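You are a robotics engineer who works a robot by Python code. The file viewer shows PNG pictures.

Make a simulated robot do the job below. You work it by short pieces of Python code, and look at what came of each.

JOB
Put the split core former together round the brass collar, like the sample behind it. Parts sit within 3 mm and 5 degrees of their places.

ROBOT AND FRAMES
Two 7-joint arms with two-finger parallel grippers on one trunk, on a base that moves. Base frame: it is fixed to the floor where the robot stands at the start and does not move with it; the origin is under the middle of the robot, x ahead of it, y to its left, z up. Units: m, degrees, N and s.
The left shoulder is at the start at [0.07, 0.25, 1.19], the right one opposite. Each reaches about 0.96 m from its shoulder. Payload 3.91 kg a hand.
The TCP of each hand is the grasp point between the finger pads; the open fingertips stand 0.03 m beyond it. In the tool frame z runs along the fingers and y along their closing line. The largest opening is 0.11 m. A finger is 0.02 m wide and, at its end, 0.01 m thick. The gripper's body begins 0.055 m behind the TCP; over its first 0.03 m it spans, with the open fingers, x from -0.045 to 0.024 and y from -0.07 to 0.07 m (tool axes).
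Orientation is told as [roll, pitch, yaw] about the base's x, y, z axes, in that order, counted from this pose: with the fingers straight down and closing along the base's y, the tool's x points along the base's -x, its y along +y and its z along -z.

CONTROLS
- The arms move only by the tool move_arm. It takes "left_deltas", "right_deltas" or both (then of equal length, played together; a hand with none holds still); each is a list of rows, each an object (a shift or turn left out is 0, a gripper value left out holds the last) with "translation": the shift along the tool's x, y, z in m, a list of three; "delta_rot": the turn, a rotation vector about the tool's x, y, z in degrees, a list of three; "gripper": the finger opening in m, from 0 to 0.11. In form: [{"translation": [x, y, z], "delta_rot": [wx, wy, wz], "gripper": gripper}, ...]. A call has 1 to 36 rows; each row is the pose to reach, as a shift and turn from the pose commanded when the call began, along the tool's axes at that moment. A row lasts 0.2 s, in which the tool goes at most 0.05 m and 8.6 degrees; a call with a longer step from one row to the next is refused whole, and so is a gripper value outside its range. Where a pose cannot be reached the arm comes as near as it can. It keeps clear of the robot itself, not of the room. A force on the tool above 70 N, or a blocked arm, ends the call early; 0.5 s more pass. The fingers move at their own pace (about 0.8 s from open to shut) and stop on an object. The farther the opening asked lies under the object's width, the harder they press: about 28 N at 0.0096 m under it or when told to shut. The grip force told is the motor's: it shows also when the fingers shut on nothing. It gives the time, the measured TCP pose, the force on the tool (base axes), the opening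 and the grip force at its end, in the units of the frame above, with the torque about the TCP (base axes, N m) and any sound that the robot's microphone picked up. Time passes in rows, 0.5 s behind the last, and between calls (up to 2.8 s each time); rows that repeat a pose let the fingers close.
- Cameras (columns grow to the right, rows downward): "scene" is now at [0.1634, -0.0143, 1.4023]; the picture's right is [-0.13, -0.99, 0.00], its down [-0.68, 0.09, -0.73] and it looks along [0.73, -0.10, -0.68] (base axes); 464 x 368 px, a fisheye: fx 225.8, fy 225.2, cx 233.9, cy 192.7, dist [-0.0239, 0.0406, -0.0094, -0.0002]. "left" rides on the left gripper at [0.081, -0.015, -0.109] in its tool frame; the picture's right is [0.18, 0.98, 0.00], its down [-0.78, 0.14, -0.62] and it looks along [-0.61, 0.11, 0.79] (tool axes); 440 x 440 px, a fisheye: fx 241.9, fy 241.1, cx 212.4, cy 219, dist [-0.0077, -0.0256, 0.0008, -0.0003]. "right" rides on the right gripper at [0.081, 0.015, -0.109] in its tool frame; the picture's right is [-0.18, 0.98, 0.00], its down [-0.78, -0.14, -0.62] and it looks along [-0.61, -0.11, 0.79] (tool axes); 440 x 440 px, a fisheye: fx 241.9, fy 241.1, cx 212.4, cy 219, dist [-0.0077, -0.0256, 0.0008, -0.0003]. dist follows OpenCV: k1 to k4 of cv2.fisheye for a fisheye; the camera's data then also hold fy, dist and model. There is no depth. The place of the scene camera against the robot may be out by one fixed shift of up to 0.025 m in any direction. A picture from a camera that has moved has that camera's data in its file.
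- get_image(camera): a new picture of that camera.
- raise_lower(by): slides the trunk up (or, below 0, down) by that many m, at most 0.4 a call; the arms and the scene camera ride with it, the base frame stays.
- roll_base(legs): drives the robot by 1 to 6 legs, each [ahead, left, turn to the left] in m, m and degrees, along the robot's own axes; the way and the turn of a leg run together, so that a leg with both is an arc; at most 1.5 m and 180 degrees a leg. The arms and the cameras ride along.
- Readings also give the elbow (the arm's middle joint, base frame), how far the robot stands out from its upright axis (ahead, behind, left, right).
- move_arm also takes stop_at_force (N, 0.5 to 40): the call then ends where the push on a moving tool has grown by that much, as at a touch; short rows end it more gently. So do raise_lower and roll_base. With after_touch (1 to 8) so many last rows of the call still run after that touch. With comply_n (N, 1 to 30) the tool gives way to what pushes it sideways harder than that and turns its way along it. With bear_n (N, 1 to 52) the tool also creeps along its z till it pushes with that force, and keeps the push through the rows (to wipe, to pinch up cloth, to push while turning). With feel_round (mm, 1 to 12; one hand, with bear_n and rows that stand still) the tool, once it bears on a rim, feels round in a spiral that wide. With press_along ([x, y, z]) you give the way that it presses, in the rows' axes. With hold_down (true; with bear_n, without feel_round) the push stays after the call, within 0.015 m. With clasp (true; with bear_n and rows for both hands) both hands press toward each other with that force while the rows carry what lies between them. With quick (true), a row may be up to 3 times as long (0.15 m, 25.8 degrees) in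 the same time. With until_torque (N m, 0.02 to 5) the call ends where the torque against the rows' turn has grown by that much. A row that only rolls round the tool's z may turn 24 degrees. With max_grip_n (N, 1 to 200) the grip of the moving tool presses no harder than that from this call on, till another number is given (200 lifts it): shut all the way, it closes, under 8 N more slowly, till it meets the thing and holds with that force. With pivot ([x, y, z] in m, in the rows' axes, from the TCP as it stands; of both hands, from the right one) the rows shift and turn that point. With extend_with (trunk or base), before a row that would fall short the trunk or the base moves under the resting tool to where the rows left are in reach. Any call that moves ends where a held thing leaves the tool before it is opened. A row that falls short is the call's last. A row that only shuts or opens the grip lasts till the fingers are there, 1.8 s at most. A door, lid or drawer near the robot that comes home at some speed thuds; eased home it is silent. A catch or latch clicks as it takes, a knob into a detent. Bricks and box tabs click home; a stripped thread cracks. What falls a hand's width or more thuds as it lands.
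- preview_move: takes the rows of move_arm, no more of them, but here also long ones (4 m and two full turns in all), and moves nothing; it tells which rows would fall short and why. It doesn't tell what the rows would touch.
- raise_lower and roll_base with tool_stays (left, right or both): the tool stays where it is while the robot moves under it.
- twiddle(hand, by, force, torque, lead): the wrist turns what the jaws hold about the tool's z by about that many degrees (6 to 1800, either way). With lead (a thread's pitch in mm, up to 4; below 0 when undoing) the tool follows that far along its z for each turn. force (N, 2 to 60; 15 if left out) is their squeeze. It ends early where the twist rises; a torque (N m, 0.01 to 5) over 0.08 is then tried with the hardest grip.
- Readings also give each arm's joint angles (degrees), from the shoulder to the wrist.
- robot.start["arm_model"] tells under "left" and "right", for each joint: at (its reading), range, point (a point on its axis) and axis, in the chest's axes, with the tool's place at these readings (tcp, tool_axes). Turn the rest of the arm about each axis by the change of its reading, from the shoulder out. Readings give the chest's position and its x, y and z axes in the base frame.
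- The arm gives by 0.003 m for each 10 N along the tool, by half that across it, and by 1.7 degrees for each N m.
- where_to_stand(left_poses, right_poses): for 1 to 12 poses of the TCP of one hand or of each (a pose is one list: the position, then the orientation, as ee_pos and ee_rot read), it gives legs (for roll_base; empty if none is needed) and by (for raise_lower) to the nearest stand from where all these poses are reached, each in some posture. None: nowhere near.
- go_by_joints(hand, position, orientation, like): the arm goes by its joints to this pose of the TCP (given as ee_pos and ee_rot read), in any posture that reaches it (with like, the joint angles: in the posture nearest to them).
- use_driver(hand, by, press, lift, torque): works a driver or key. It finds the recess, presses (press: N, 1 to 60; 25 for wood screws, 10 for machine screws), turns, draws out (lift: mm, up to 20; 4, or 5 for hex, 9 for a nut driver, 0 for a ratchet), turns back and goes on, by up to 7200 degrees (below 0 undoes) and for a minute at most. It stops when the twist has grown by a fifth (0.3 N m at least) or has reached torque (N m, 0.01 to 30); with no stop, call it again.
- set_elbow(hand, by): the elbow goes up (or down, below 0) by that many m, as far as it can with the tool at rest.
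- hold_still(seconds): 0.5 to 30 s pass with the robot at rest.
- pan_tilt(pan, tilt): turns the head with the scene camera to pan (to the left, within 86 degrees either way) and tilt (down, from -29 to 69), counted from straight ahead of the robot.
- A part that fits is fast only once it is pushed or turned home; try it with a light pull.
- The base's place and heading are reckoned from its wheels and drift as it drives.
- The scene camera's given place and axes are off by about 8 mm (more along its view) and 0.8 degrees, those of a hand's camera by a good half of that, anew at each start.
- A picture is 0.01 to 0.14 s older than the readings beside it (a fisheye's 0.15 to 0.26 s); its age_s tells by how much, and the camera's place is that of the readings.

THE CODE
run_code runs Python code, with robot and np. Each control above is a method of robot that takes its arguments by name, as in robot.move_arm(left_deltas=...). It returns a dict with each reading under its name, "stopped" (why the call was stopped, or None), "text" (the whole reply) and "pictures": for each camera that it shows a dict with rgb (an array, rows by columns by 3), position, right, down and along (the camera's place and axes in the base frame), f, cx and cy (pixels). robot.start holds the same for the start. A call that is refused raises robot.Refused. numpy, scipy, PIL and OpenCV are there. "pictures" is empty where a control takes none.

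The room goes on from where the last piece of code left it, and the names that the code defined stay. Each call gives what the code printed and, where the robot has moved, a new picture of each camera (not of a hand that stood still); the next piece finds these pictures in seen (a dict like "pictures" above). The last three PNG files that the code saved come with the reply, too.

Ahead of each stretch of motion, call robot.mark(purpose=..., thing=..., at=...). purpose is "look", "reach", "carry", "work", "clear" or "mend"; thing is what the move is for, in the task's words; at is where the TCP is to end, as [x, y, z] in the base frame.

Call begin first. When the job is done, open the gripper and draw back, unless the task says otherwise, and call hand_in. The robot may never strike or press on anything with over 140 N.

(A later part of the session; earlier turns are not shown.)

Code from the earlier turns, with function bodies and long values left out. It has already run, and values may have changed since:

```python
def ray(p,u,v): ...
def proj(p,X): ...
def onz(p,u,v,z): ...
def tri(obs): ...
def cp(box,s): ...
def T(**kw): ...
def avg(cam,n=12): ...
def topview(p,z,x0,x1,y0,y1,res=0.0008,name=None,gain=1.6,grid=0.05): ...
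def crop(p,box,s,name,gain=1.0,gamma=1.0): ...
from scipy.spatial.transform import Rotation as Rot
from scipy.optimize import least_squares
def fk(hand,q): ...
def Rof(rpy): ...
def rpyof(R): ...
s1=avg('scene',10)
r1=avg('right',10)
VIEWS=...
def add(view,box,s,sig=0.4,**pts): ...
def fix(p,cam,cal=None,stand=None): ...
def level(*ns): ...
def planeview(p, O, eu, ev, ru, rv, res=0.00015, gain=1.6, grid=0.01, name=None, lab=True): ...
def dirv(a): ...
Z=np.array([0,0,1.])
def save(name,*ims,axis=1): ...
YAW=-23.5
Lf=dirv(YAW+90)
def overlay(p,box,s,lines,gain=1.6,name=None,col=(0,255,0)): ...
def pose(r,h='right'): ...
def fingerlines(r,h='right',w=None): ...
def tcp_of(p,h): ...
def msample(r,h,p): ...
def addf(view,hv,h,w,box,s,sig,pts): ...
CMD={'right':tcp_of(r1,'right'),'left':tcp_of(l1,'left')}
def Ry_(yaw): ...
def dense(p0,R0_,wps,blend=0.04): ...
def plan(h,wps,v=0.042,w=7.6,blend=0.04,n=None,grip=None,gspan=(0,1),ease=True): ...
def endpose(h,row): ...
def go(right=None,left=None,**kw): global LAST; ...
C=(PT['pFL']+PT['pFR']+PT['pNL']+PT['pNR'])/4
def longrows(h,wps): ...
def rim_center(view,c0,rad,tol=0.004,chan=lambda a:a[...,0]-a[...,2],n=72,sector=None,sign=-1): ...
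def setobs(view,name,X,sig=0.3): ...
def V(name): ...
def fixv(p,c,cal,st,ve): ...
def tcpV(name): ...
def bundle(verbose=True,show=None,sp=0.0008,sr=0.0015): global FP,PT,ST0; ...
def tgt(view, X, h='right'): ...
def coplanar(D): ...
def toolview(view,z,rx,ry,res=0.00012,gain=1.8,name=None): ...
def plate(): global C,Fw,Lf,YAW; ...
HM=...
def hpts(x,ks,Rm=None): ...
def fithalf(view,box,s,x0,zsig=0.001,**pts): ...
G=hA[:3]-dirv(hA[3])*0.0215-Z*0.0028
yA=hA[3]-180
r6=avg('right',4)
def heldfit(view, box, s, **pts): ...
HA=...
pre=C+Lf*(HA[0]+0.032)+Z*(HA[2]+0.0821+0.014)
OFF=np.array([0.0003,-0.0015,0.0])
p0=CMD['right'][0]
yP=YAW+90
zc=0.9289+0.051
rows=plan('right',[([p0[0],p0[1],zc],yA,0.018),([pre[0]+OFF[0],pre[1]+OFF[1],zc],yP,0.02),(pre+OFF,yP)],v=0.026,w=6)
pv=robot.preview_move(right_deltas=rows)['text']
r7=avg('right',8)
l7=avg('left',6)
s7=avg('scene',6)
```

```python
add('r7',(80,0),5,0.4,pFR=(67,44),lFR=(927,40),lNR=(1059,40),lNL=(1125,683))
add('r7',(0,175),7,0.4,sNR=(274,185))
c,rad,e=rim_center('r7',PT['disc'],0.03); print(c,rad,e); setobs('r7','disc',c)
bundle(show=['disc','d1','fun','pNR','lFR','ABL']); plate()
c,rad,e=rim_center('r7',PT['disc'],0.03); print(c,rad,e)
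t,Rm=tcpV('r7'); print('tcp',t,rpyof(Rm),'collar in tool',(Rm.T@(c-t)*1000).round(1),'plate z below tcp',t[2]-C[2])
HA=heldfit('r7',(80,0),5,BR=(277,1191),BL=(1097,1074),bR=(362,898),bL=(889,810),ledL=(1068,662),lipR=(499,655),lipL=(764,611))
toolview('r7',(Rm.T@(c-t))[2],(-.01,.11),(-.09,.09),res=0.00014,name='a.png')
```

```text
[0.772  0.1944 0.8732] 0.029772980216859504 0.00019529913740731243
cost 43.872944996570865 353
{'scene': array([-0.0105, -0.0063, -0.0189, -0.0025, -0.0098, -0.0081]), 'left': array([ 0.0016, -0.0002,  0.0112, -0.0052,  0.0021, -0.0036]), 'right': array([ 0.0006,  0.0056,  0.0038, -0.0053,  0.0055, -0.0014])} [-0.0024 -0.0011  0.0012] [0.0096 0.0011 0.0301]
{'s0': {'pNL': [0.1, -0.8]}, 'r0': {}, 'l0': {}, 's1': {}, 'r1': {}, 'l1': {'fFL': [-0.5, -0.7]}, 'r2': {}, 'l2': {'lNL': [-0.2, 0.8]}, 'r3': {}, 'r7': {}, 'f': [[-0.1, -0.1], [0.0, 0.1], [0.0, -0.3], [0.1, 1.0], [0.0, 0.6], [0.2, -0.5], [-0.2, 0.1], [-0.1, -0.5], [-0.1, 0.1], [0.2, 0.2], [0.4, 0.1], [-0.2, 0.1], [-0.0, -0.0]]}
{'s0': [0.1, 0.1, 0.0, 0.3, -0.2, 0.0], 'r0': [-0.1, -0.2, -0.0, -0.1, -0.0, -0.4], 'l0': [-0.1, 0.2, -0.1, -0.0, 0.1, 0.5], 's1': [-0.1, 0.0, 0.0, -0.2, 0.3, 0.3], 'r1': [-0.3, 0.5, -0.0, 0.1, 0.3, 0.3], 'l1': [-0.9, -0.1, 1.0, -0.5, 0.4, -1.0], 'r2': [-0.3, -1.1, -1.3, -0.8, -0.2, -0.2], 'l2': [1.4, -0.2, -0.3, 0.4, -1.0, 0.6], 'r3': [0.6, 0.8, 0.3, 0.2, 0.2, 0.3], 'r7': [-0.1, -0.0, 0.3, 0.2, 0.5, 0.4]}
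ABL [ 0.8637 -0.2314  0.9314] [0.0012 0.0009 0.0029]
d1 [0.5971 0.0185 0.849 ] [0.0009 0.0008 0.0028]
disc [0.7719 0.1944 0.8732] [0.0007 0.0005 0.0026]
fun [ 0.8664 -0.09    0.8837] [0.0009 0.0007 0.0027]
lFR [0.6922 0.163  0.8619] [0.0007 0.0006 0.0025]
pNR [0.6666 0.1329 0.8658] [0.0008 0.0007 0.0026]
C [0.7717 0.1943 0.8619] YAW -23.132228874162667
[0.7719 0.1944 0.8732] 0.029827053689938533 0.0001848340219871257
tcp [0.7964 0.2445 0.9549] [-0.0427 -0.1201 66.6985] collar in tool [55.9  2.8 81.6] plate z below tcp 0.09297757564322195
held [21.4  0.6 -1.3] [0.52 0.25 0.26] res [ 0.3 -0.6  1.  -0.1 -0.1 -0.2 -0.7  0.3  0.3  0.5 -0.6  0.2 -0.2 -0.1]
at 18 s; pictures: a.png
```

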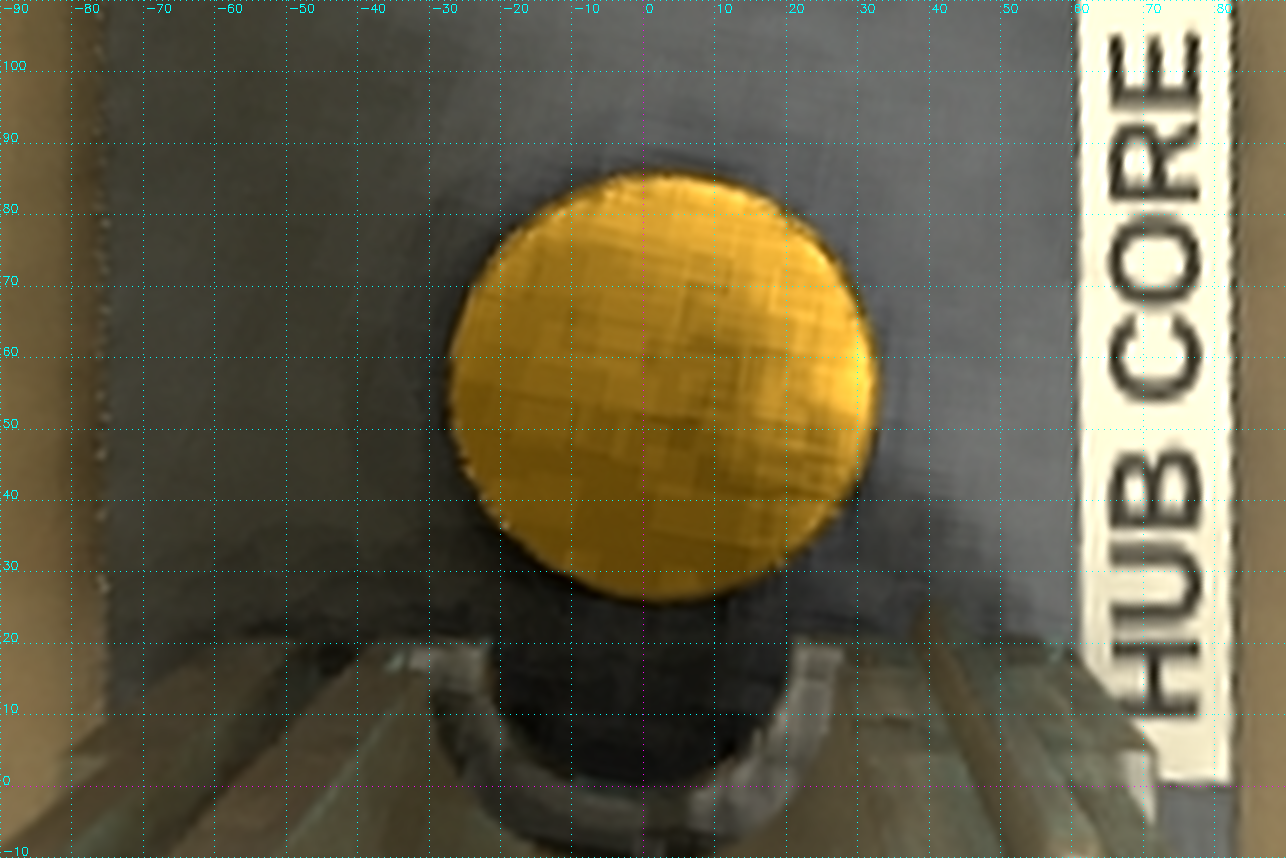

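```python
rows=[{'translation':[0.001,0.0015,0.004]},{'translation':[0.002,0.0025,0.008]}]+[{'translation':[0.002,0.0025,0.008+0.0012*k]} for k in range(1,9)]
for w_ in rows: w_['delta_rot']=[0,0,-0.1]
robot.mark(purpose='carry',thing='first half of the former',at=(t+Rm@np.array([.002,.0025,.0125])).tolist())
r=go(right=rows,stop_at_force=3.0)
r8=avg('right',8); VIEWS.update(r8=(r8,'right',1))
print(tcp_of(r8,'right')[0],rpyof(tcp_of(r8,'right')[1]))
crop(r8,(80,0,320,245),5,'a.png',2.0)
```

```text
right t 20.7 cmd [0.7897 0.2407 0.9394] [ 0.  0. 67.] meas [0.7912 0.2425 0.9411] [-0.2  0.1 66.6] F [-0.2, -0.1, -6.5] T [-0.02, 0.07, -0.03] w 0.1043 28.5 q [83.5, -3.4, -93.1, 94.0, -97.0, 87.8, -159.2]
stopped: stopped in row 10 (right hand): the force on the tool changed by as much as was asked; the commanded pose now lies on the row's line, as far along as the tool got ["right joints allow a turn about the tool's z of: [340.0, -10.0]", "stopped in row 10 (right hand): the force on the tool changed by as much as was asked; the commanded pose now lies on the row's line, as far along as the tool got"]
[0.7924 0.2433 0.9414] [-0.0413  0.0505 66.7022]
at 21 s; pictures: scene, right, a.png
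```

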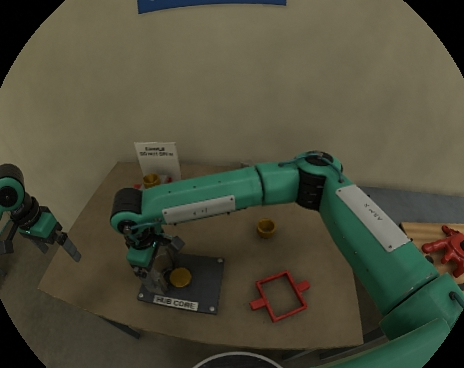

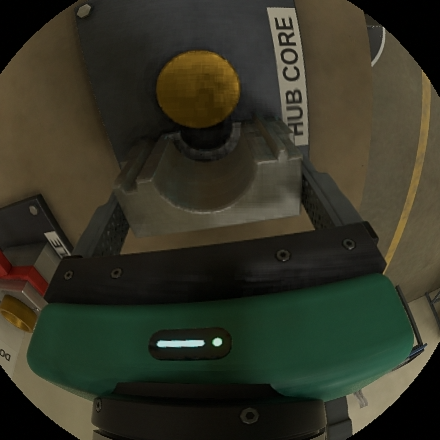

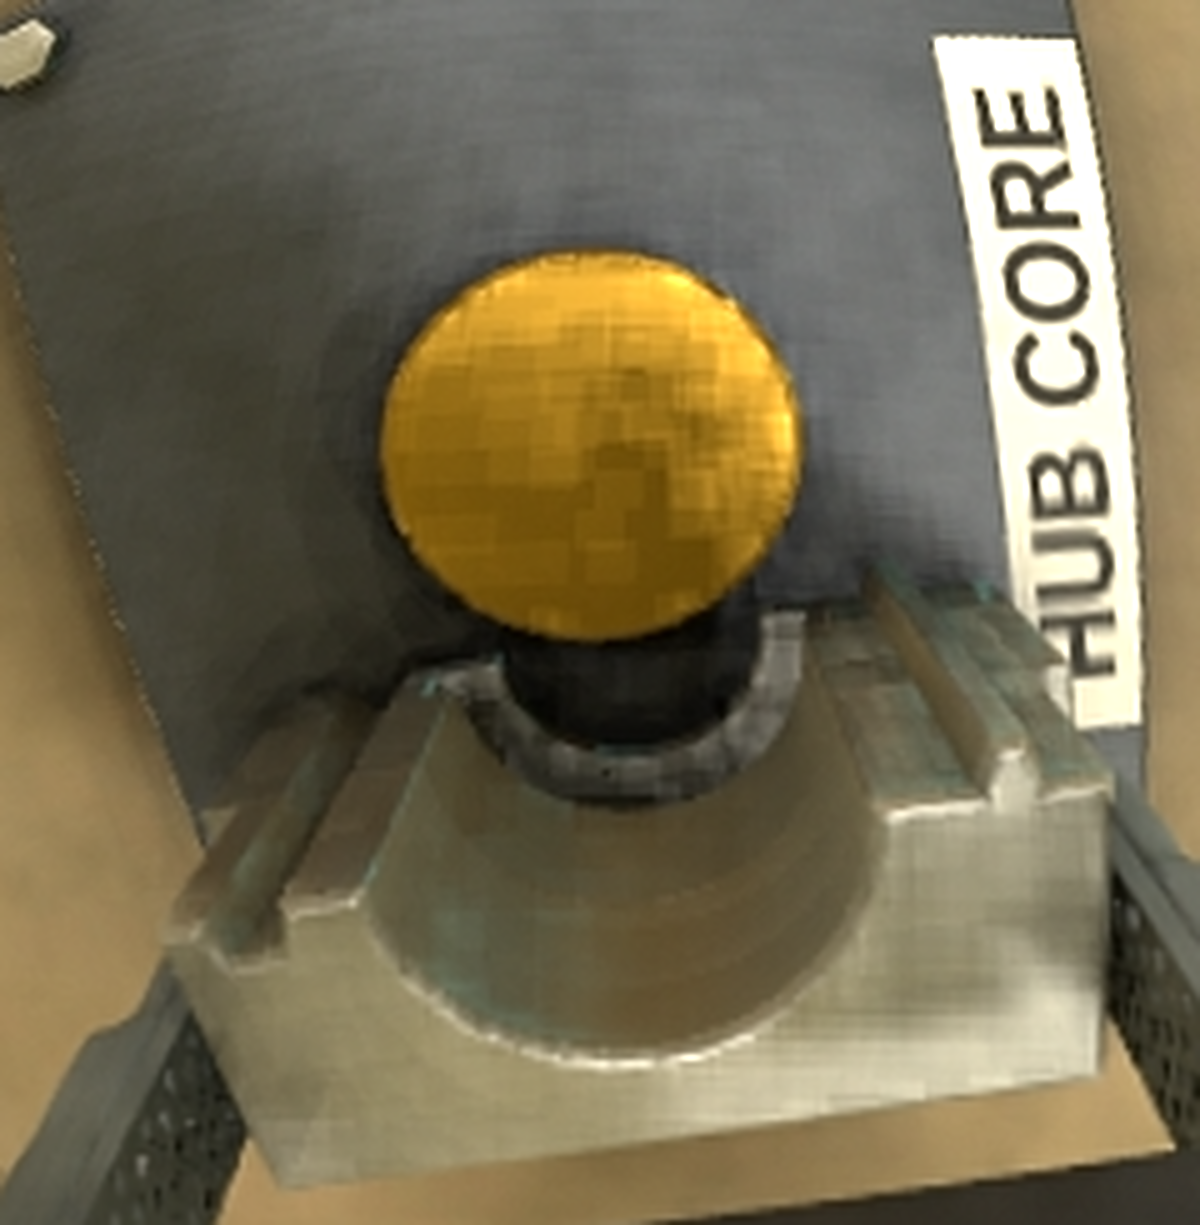

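```python
def disc_tool(view,z0,sector=None):
    t,Rm=tcpV(view); z=z0
    for i in range(3):
        c,rad,e=rim_center(view,[PT['disc'][0],PT['disc'][1],t[2]-z],0.03,sector=sector)
        if i<2: z=(z+0.105)*0.02983/rad-0.105
    print('collar in tool',(Rm.T@(c-t)*1000).round(1),rad,e); return Rm.T@(c-t)
ct=disc_tool('r8',0.068)
toolview('r8',0.0765,(-.01,.11),(-.09,.09),res=0.00014,name='a.png',gain=2.2)
```

```text
collar in tool [53.5  0.5 67.5] 0.029825955443575577 0.0001598357851496507
at 21 s; pictures: a.png
```

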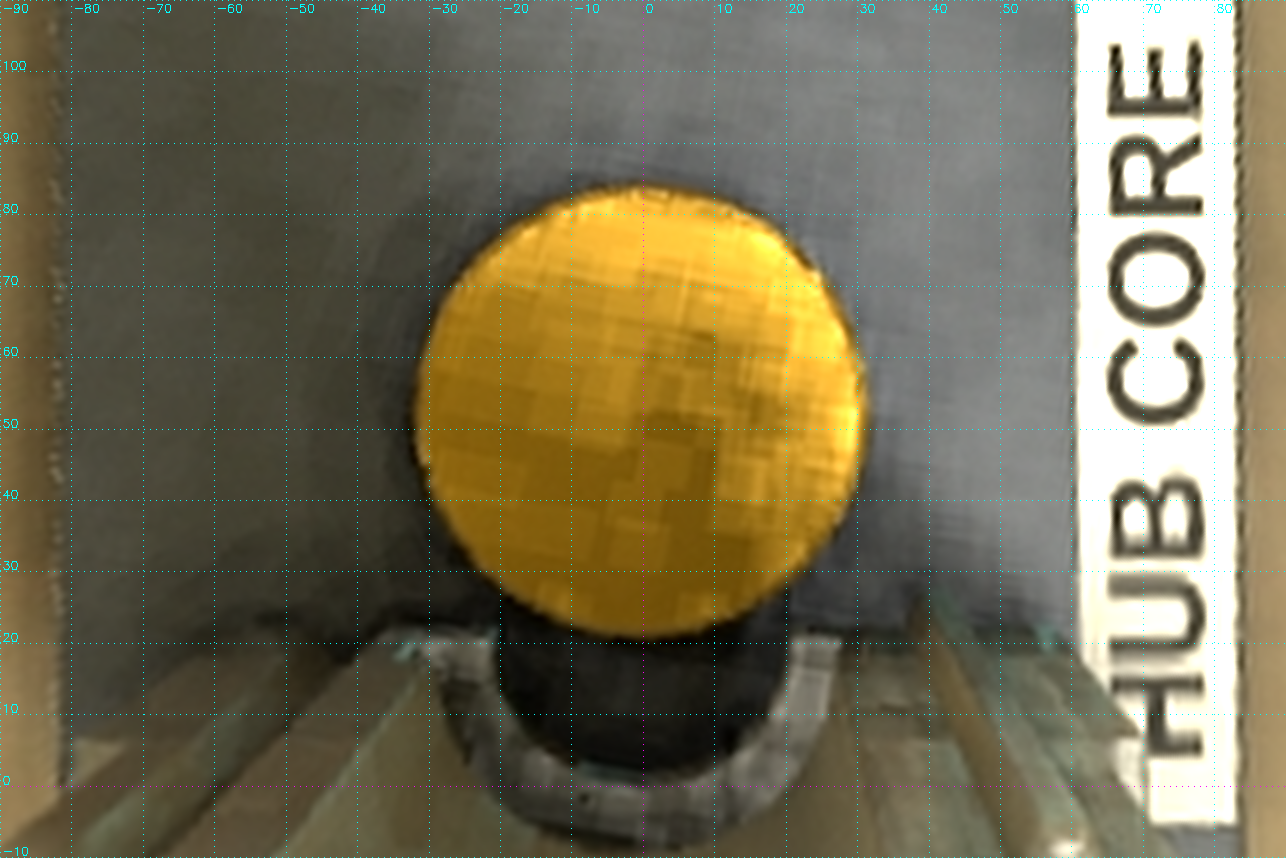

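```python
t,Rm=tcpV('r8')
xs=[0.004,0.009,0.014,0.019,0.0235,0.027,0.030,0.0322]
rows=[{'translation':[x,0.00035,0.0003]} for x in xs]
robot.mark(purpose='carry',thing='first half of the former',at=(t+Rm@np.array([.0322,0,0])).tolist())
r=go(right=rows,stop_at_force=8.0)
r9=avg('right',8); VIEWS.update(r9=(r9,'right',1))
print(tcp_of(r9,'right')[0],rpyof(tcp_of(r9,'right')[1]))
crop(r9,(80,0,320,245),5,'a.png',2.0)
toolview('r9',0.0675,(-.02,.09),(-.09,.09),res=0.00014,name='b.png',gain=2.2)
```

```text
right t 22.7 cmd [0.7781 0.2131 0.9409] [-0.2  0.1 66.6] meas [0.7788 0.2131 0.9413] [-0.1 -0.1 66.6] F [-1.0, 1.6, -6.3] T [0.07, -0.05, 0.0] w 0.1043 28.3 q [83.6, 1.1, -93.4, 99.9, -97.2, 87.6, -157.7]
stopped: None ["right joints allow a turn about the tool's z of: [340.0, -10.0]"]
[0.7801 0.2142 0.9412] [ 0.0708 -0.0364 66.7134]
at 23 s; pictures: scene, right, a.png, b.png
```

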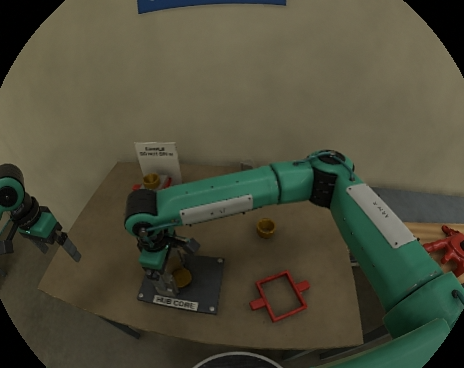

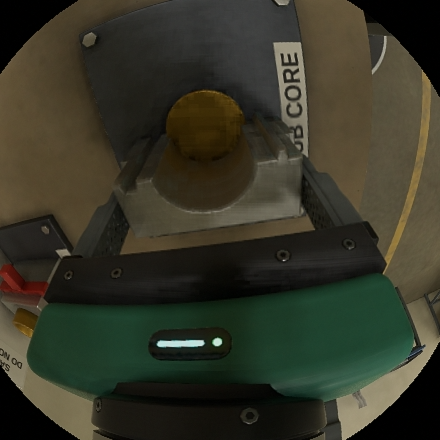

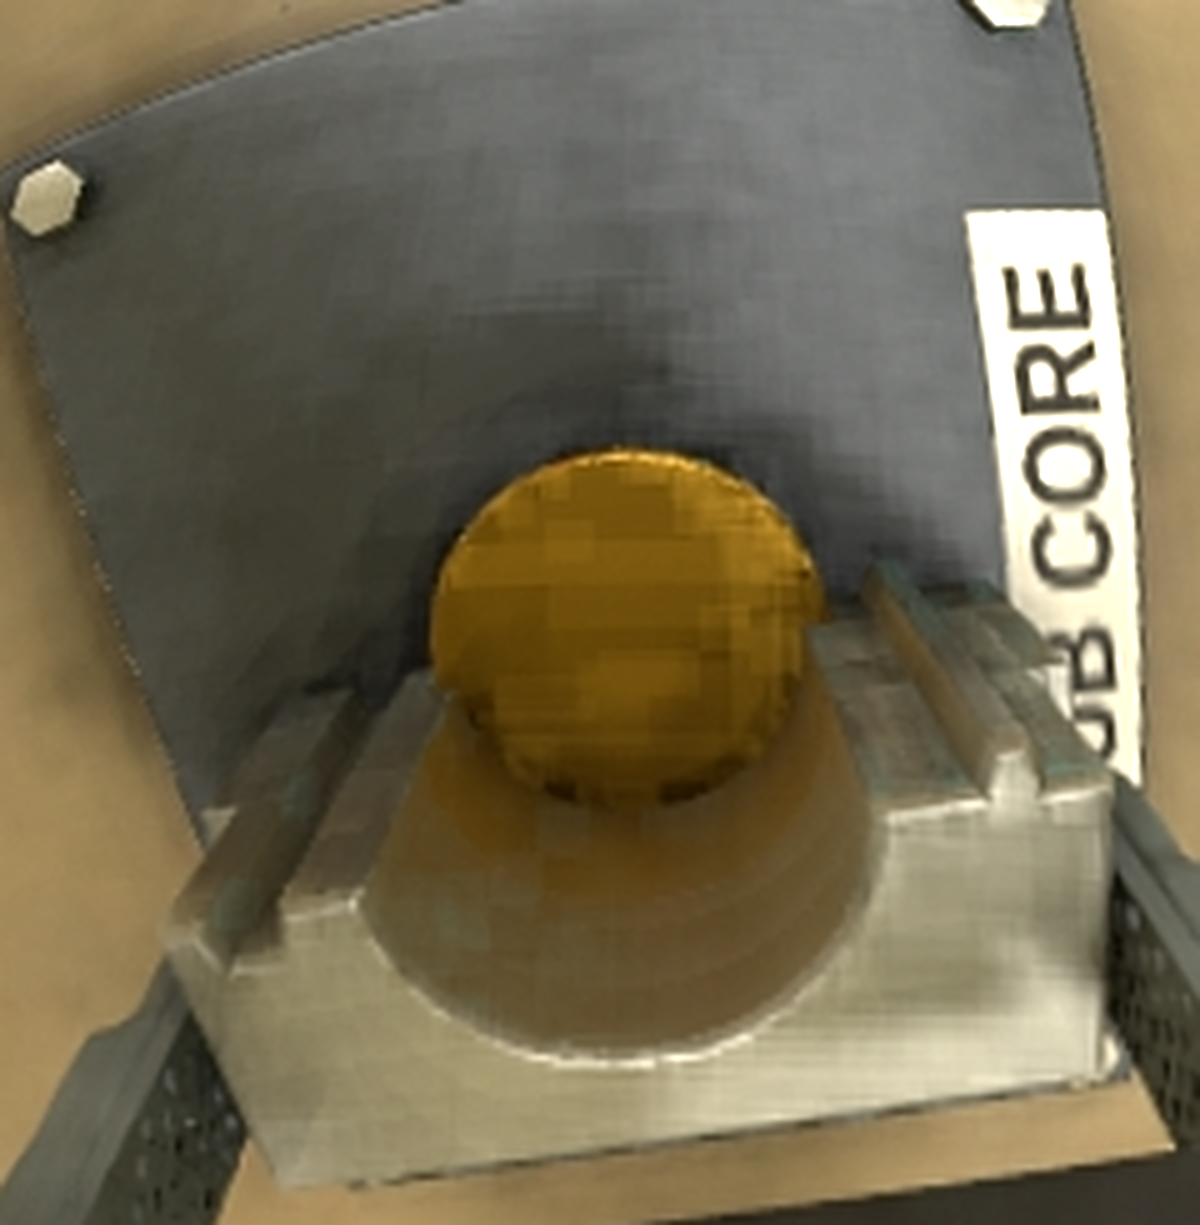

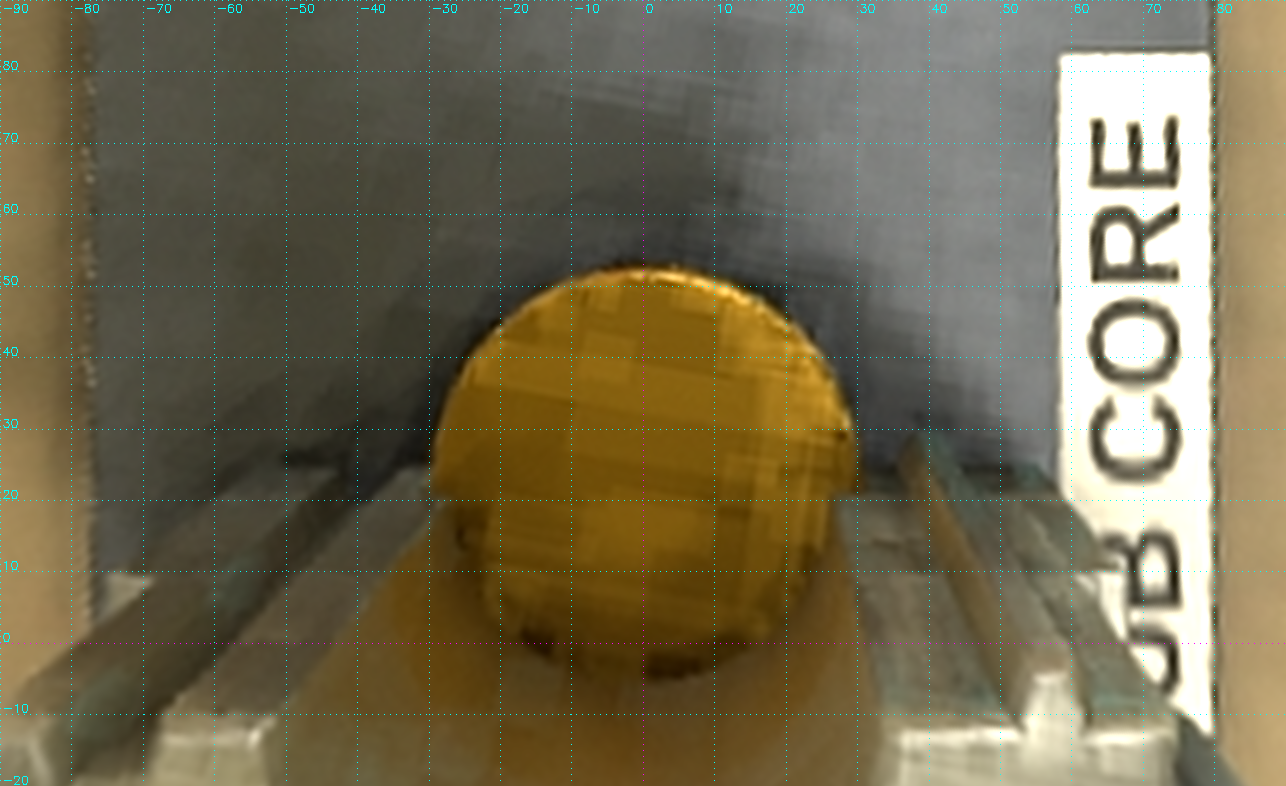

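```python
add('r9',(80,0),5,0.4,pFR=(47,198),lFR=(966,212),lNR=(1104,211))
def half_lines(x):
    n=dirv(x[3]); u=dirv(x[3]-90); o=x[:3]
    W=lambda a,b,c:o+n*a+u*b+Z*c
    top=[W(0,-.0269,0),W(0,-.0508,0),W(-.0374,-.0508,0),W(-.0374,.0508,0),W(0,.0508,0),W(0,.0269,0)]+[W(-.0269*np.sin(a),.0269*np.cos(a),0) for a in np.linspace(0,np.pi,13)]
    led=[W(0,-.0578,-.0368),W(-.0444,-.0578,-.0368),W(-.0444,.0578,-.0368),W(0,.0578,-.0368)]
    bot=[p-Z*0.045 for p in led]
    return [top,led,bot]
hB=np.array([1.098,-0.106,0.9314,90.])
def showB():
    a=overlay(V('s1'),(232,152,272,198),14,half_lines(hB),gain=2)
    b=overlay(V('r2'),(385,140,440,235),7,half_lines(hB),gain=1.7)
    c=overlay(V('r1'),(228,210,273,248),12,half_lines(hB),gain=1.7)
    save('a.png',a,b,c)
print(onz(V('s1'),*cp((230,150),10)(305,243),0.9314))
o=onz(V('s1'),*cp((230,150),10)(305,243),0.9314); hB[:2]=o[:2]+[0.0508,0.0374]; showB(); print(hB)
```

```text
[ 1.0464 -0.1407  0.9314]
[ 1.0972 -0.1033  0.9314 90.    ]
at 23 s; pictures: a.png
```

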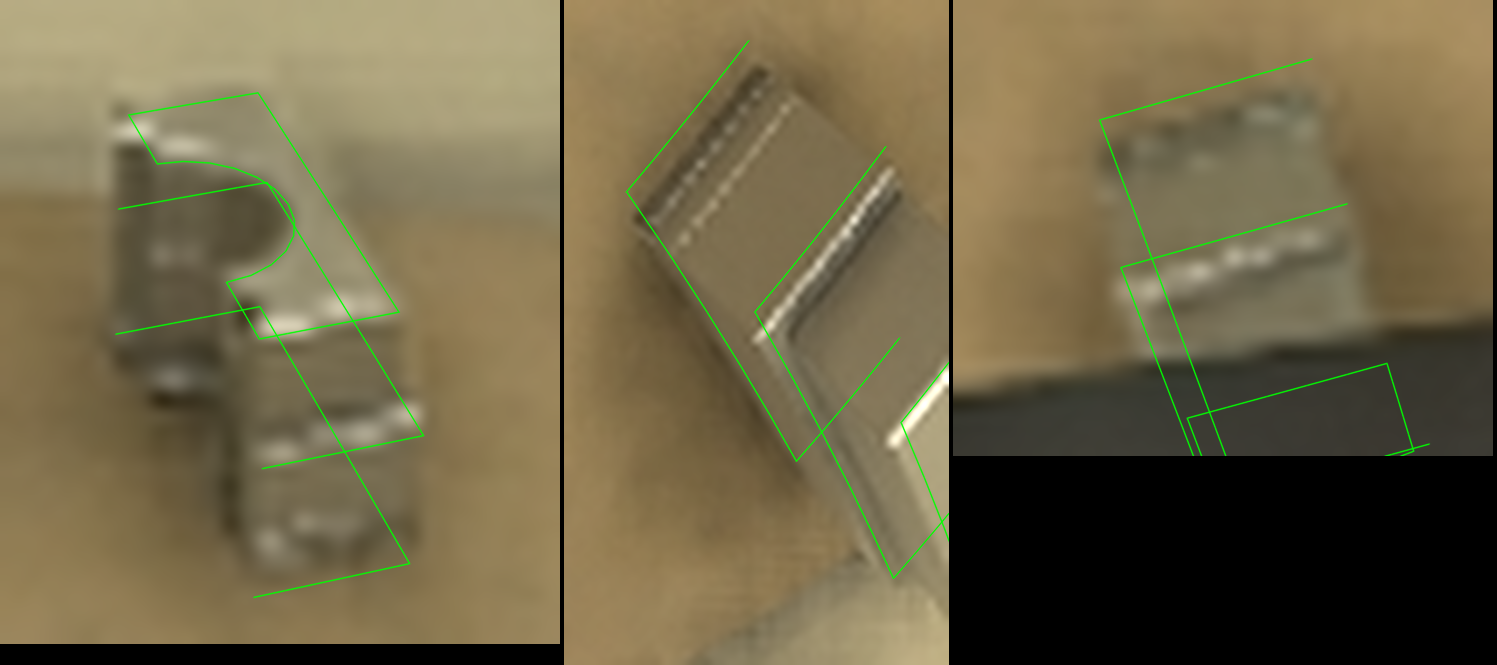

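```python
hB[0]+=0.005
topview(V('s1'),0.849,0.85,1.5,-0.55,0.5,res=0.0008,name='a.png',grid=0.1,gain=2)
crop(s1,(300,120,464,260),7,'b.png',2)
crop(r1,(0,120,180,300),6,'c.png',1.8)
gB=hB[:3]-dirv(hB[3])*0.0215
print(robot.preview_move(right_deltas=longrows('right',[([0.78,0.213,1.0],66),([0.9,0.07,1.0],0),([1.0,-0.03,1.0],-45),([gB[0],gB[1],0.985],-90),([gB[0],gB[1],0.928],-90)]))['text'])
```

```text
every row is in reach
at 23 s; pictures: scene, a.png, b.png, c.png
```

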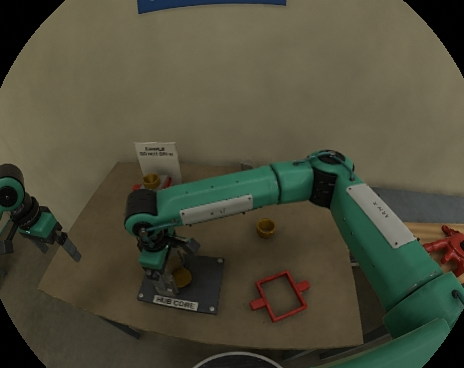

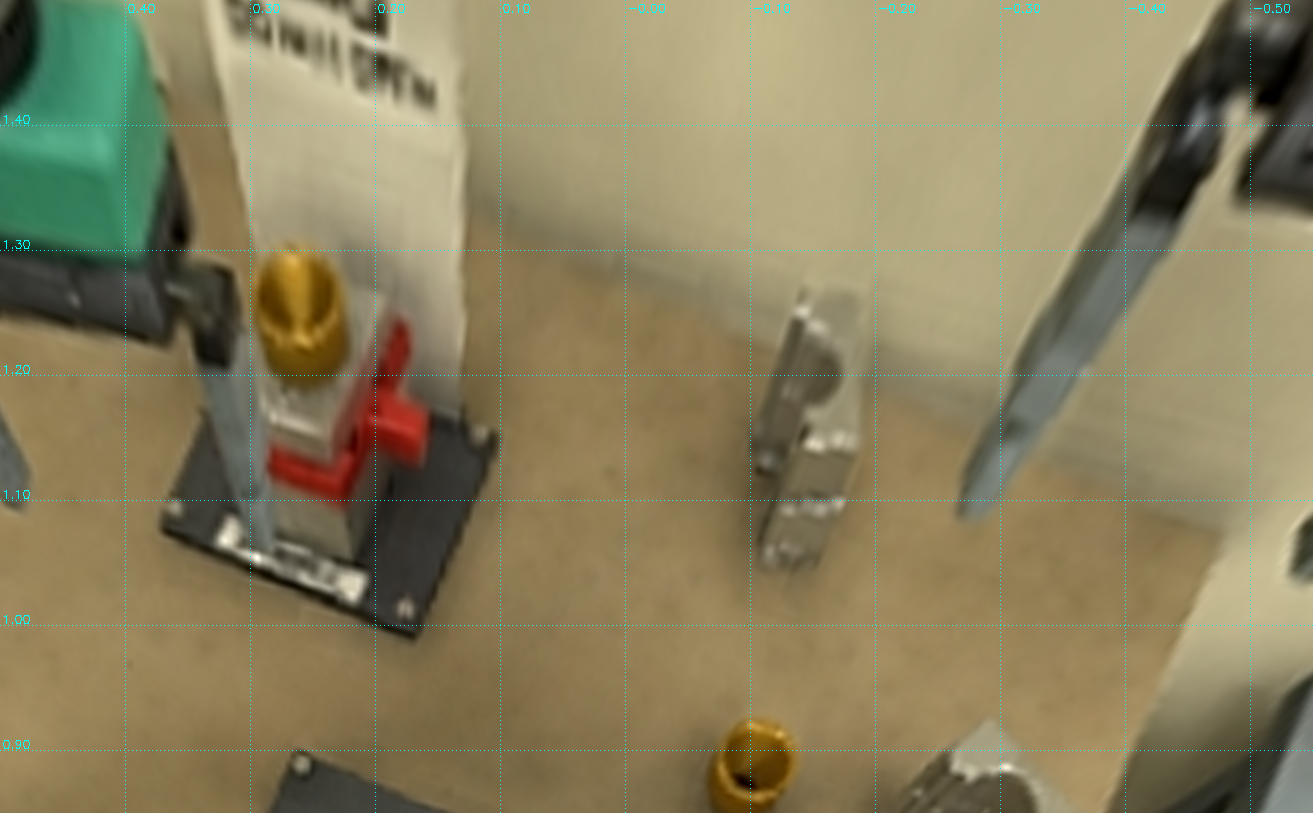

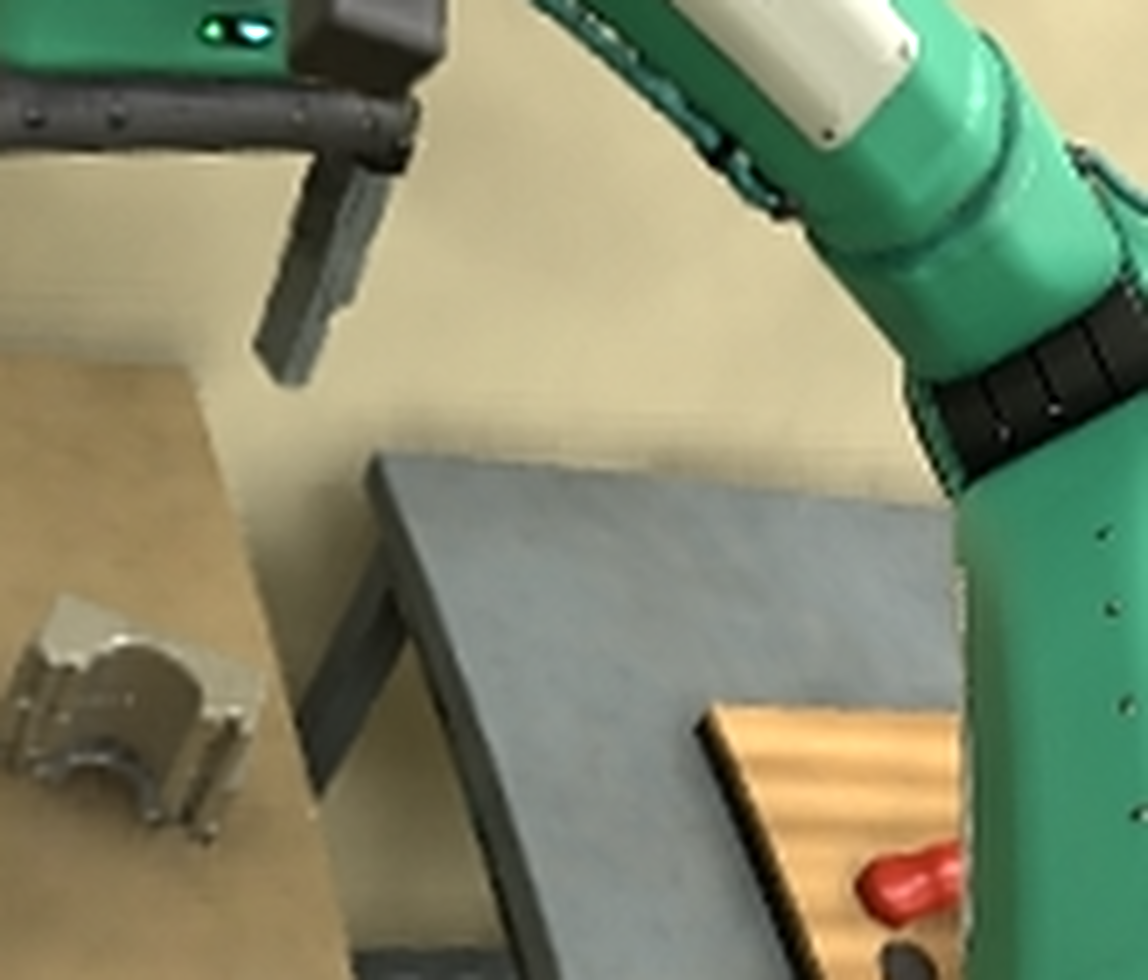

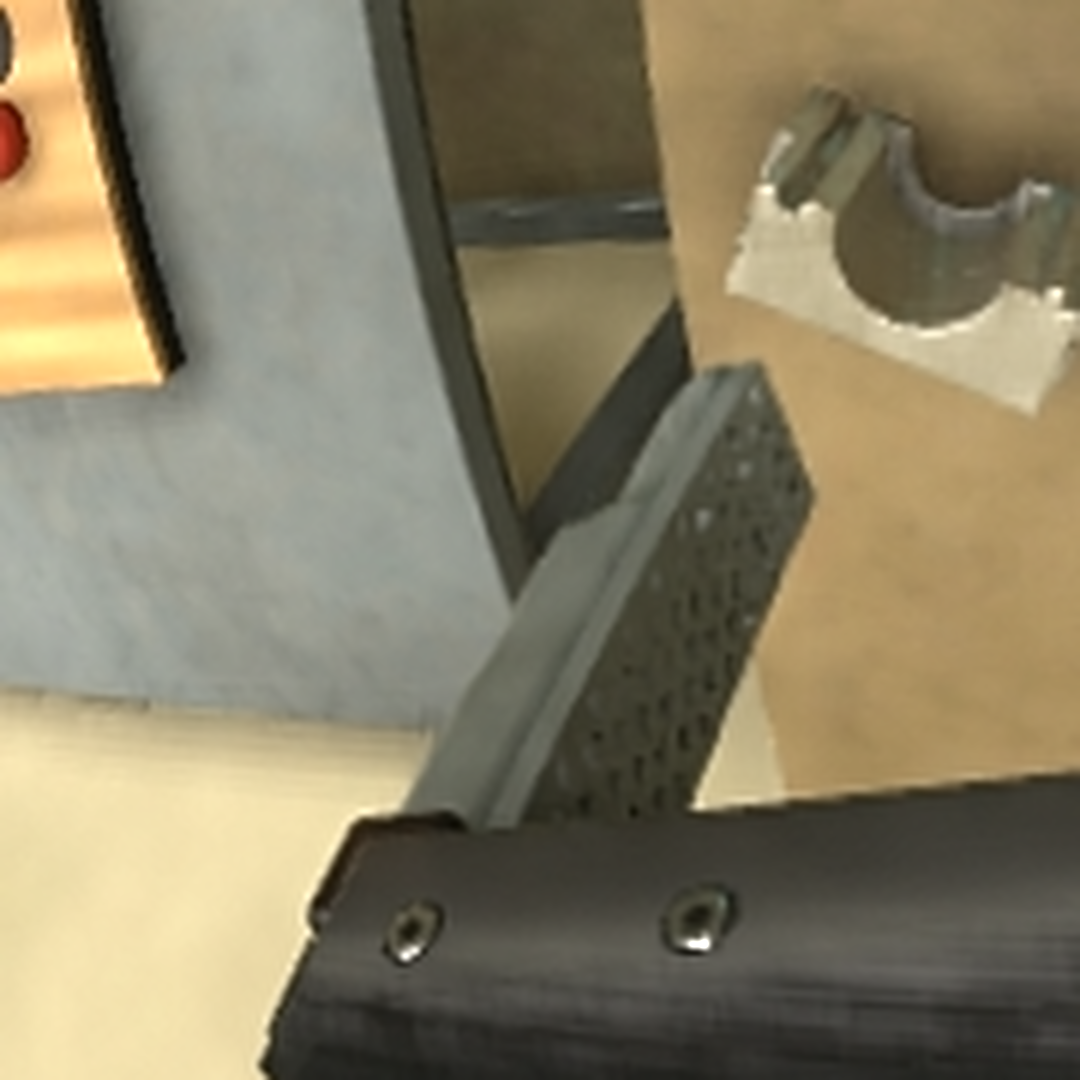

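```python
t,Rm=tcpV('r9')
robot.mark(purpose='carry',thing='first half of the former',at=(t+Rm@np.array([.0014,0,0])).tolist())
r=go(right=[{'translation':[0.0015,0,0.0008]},{'translation':[0.0015,0,0.0012]},{'translation':[0.0015,0,0.0012],'gripper':0.11}])
r10=avg('right',8); VIEWS.update(r10=(r10,'right',1))
toolview('r10',0.0675,(-.02,.09),(-.09,.09),res=0.00014,name='b.png',gain=2.2)
p0=CMD['right'][0]; yB=hB[3]-180
preB=np.array([gB[0],gB[1],0.985])
rows=plan('right',[(p0+[0,0,0.062],66.6,0.02),(preB+Z*0.017,yB+2,0.02),(preB,yB)],v=0.04,w=7.8)
pv=robot.preview_move(right_deltas=rows)['text']; print(len(rows),pv)
if 'every row' in pv and not r['stopped'] and r['right_gripper_width']>0.108:
    robot.mark(purpose='reach',thing='second half of the former',at=preB.tolist())
    r=go(right=rows)
```

```text
right t 23.8 cmd [0.7775 0.2117 0.9397] [-0.2  0.1 66.6] meas [0.7788 0.2111 0.939 ] [-0.1 -0.1 66.6] F [-0.1, 0.1, 0.3] T [-0.02, 0.01, -0.02] w 0.1103 0.1 q [83.5, 1.3, -93.5, 100.0, -97.4, 87.4, -157.9]
stopped: None ["right joints allow a turn about the tool's z of: [340.0, -10.0]"]
24 every row is in reach
right t 29.7 cmd [ 1.1022 -0.1248  0.985 ] [  0.   0. -90.] meas [ 1.1023 -0.1255  0.9837] [ -0.1  -0.2 -89.9] F [0.5, -0.6, -0.1] T [0.0, 0.03, -0.02] w 0.1103 0.0 q [87.7, 8.9, -87.1, 35.8, -93.6, 89.5, -73.5]
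stopped: None ["right joints allow a turn about the tool's z of: [240.0, -90.0]"]
at 30 s; pictures: scene, right, b.png
```

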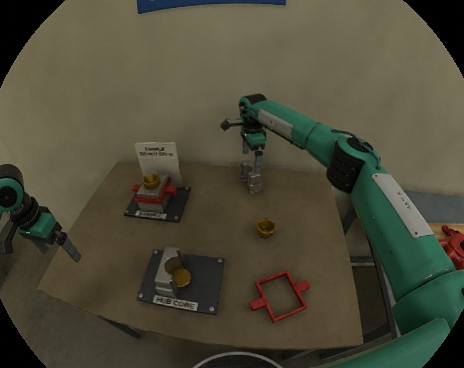

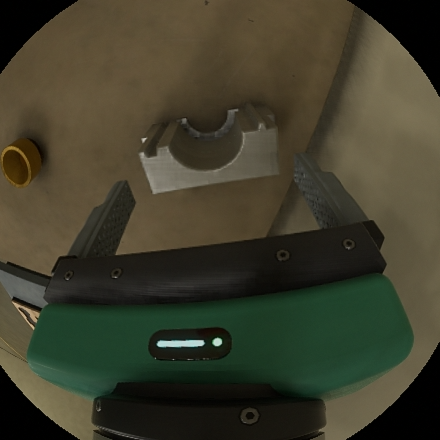

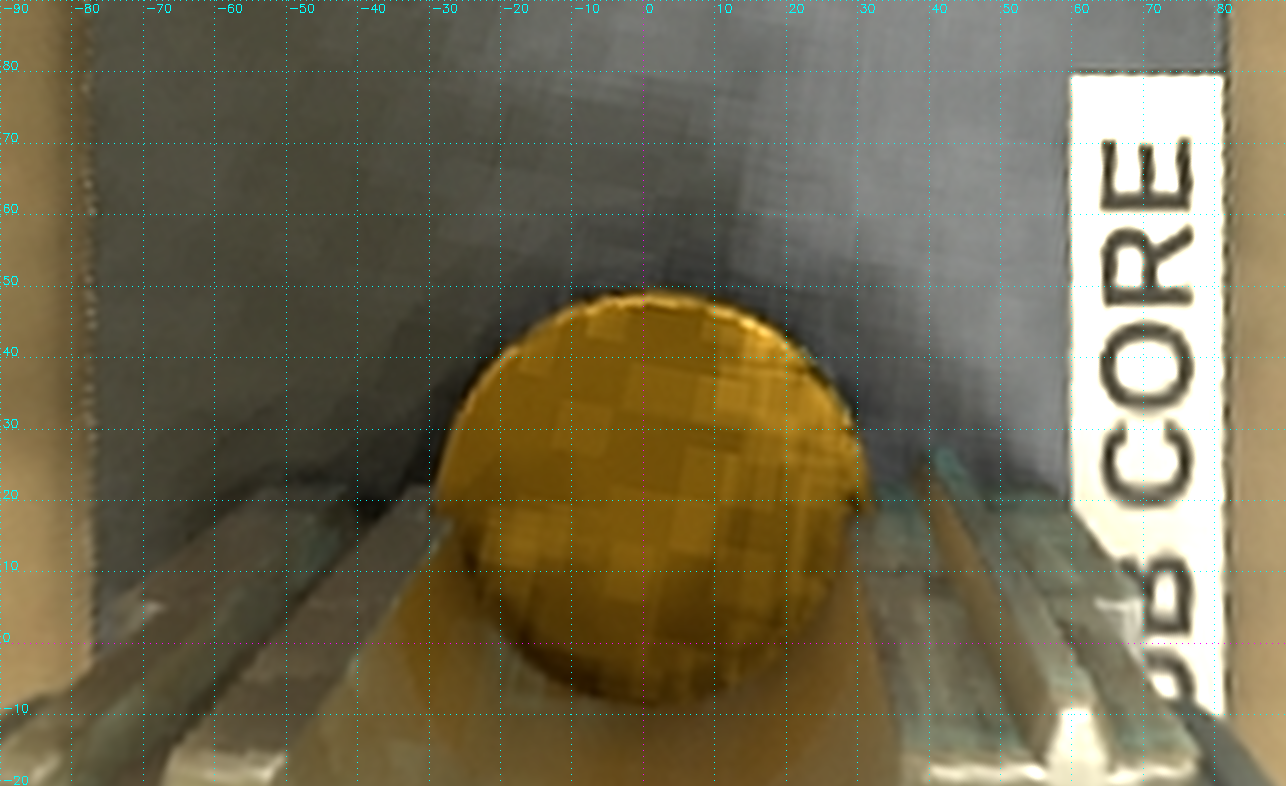

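```python
r11=avg('right',8); s11=avg('scene',8); l11=avg('left',6); VIEWS.update(r11=(r11,'right',1),s11=(s11,'scene',1),l11=(l11,'left',1))
print(tcp_of(r11,'right')[0],rpyof(tcp_of(r11,'right')[1]))
crop(r11,(130,90,295,205),8,'a.png',1.9)
crop(s11,(130,235,235,320),10,'b.png',2)
```

```text
[ 1.1029 -0.1243  0.9831] [ -0.0542  -0.1501 -89.7904]
at 30 s; pictures: a.png, b.png
```

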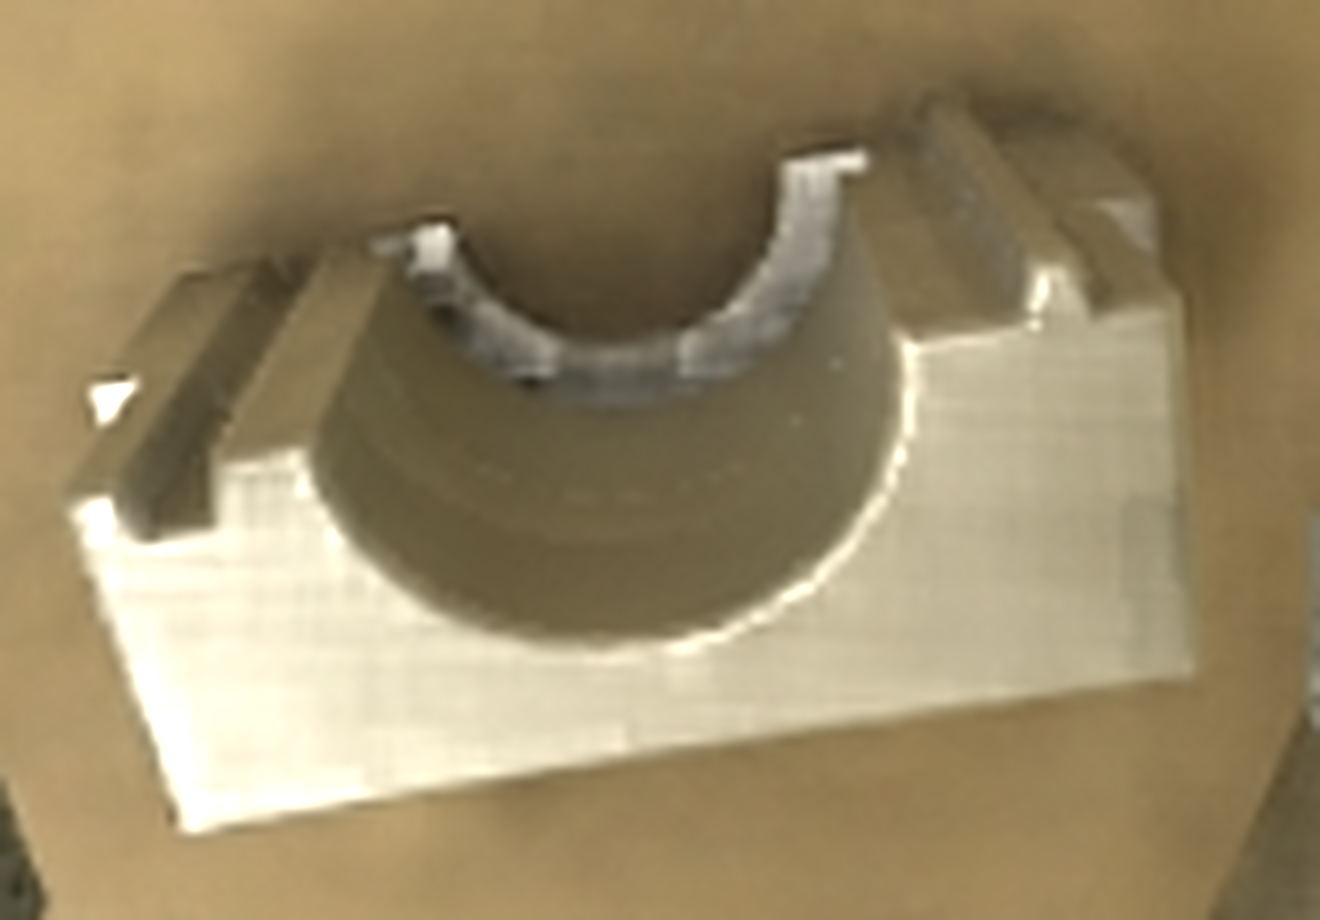

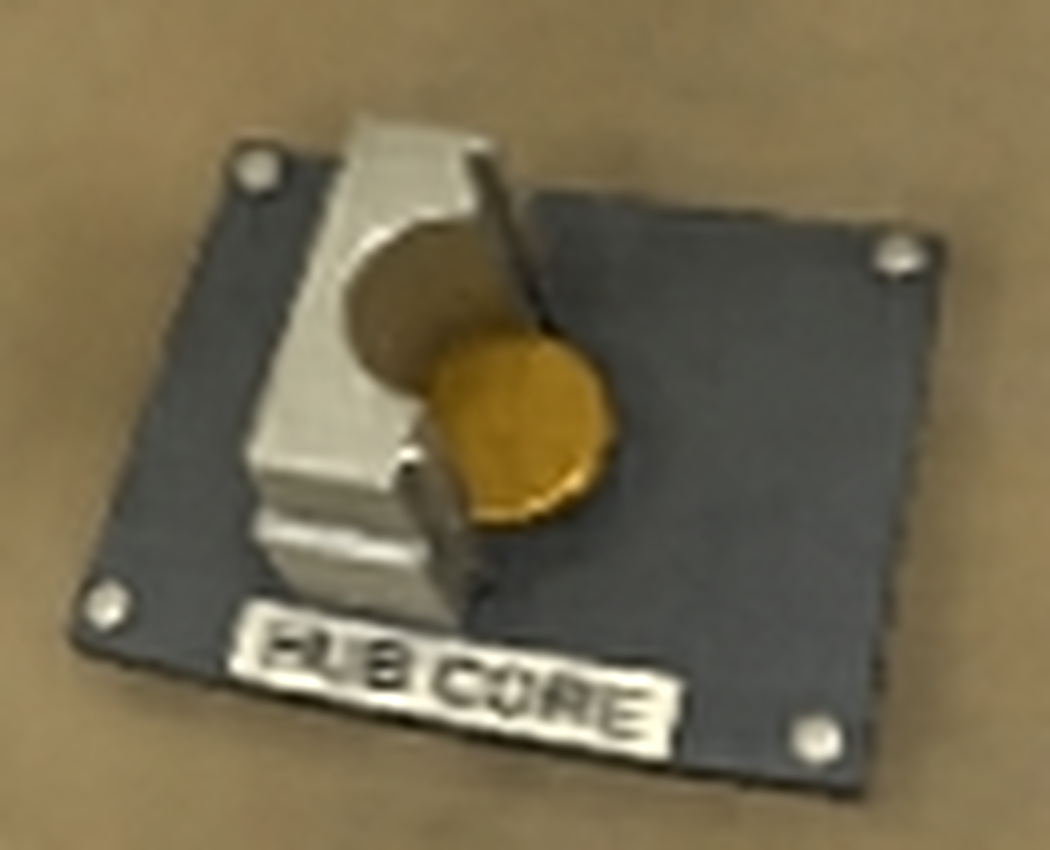

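```python
hB=fithalf('r11',(130,90),8,hB,zsig=0.003,BR=(180,836),BL=(1195,678),bR=(306,447),bL=(903,344),ledR=(89,385),ledL=(1155,197),lipR=(450,222),lipL=(782,158))
t,Rm=tcpV('r11'); print(t,Rm.T@(hB[:3]-t))
overlay(V('r11'),(130,90,295,205),8,half_lines(hB),gain=1.5,name='a.png')
```

```text
half [ 1.1023 -0.1048  0.9307 90.529 ] res [-0.2 -0.1  0.  -0.3 -0.4  0.   0.2 -0.4  0.3  0.4 -0.2  0.5 -0.2 -0.2  0.6  0.3]
[ 1.1029 -0.1243  0.9831] [ 0.0197 -0.0005  0.0523]
at 30 s; pictures: a.png
```

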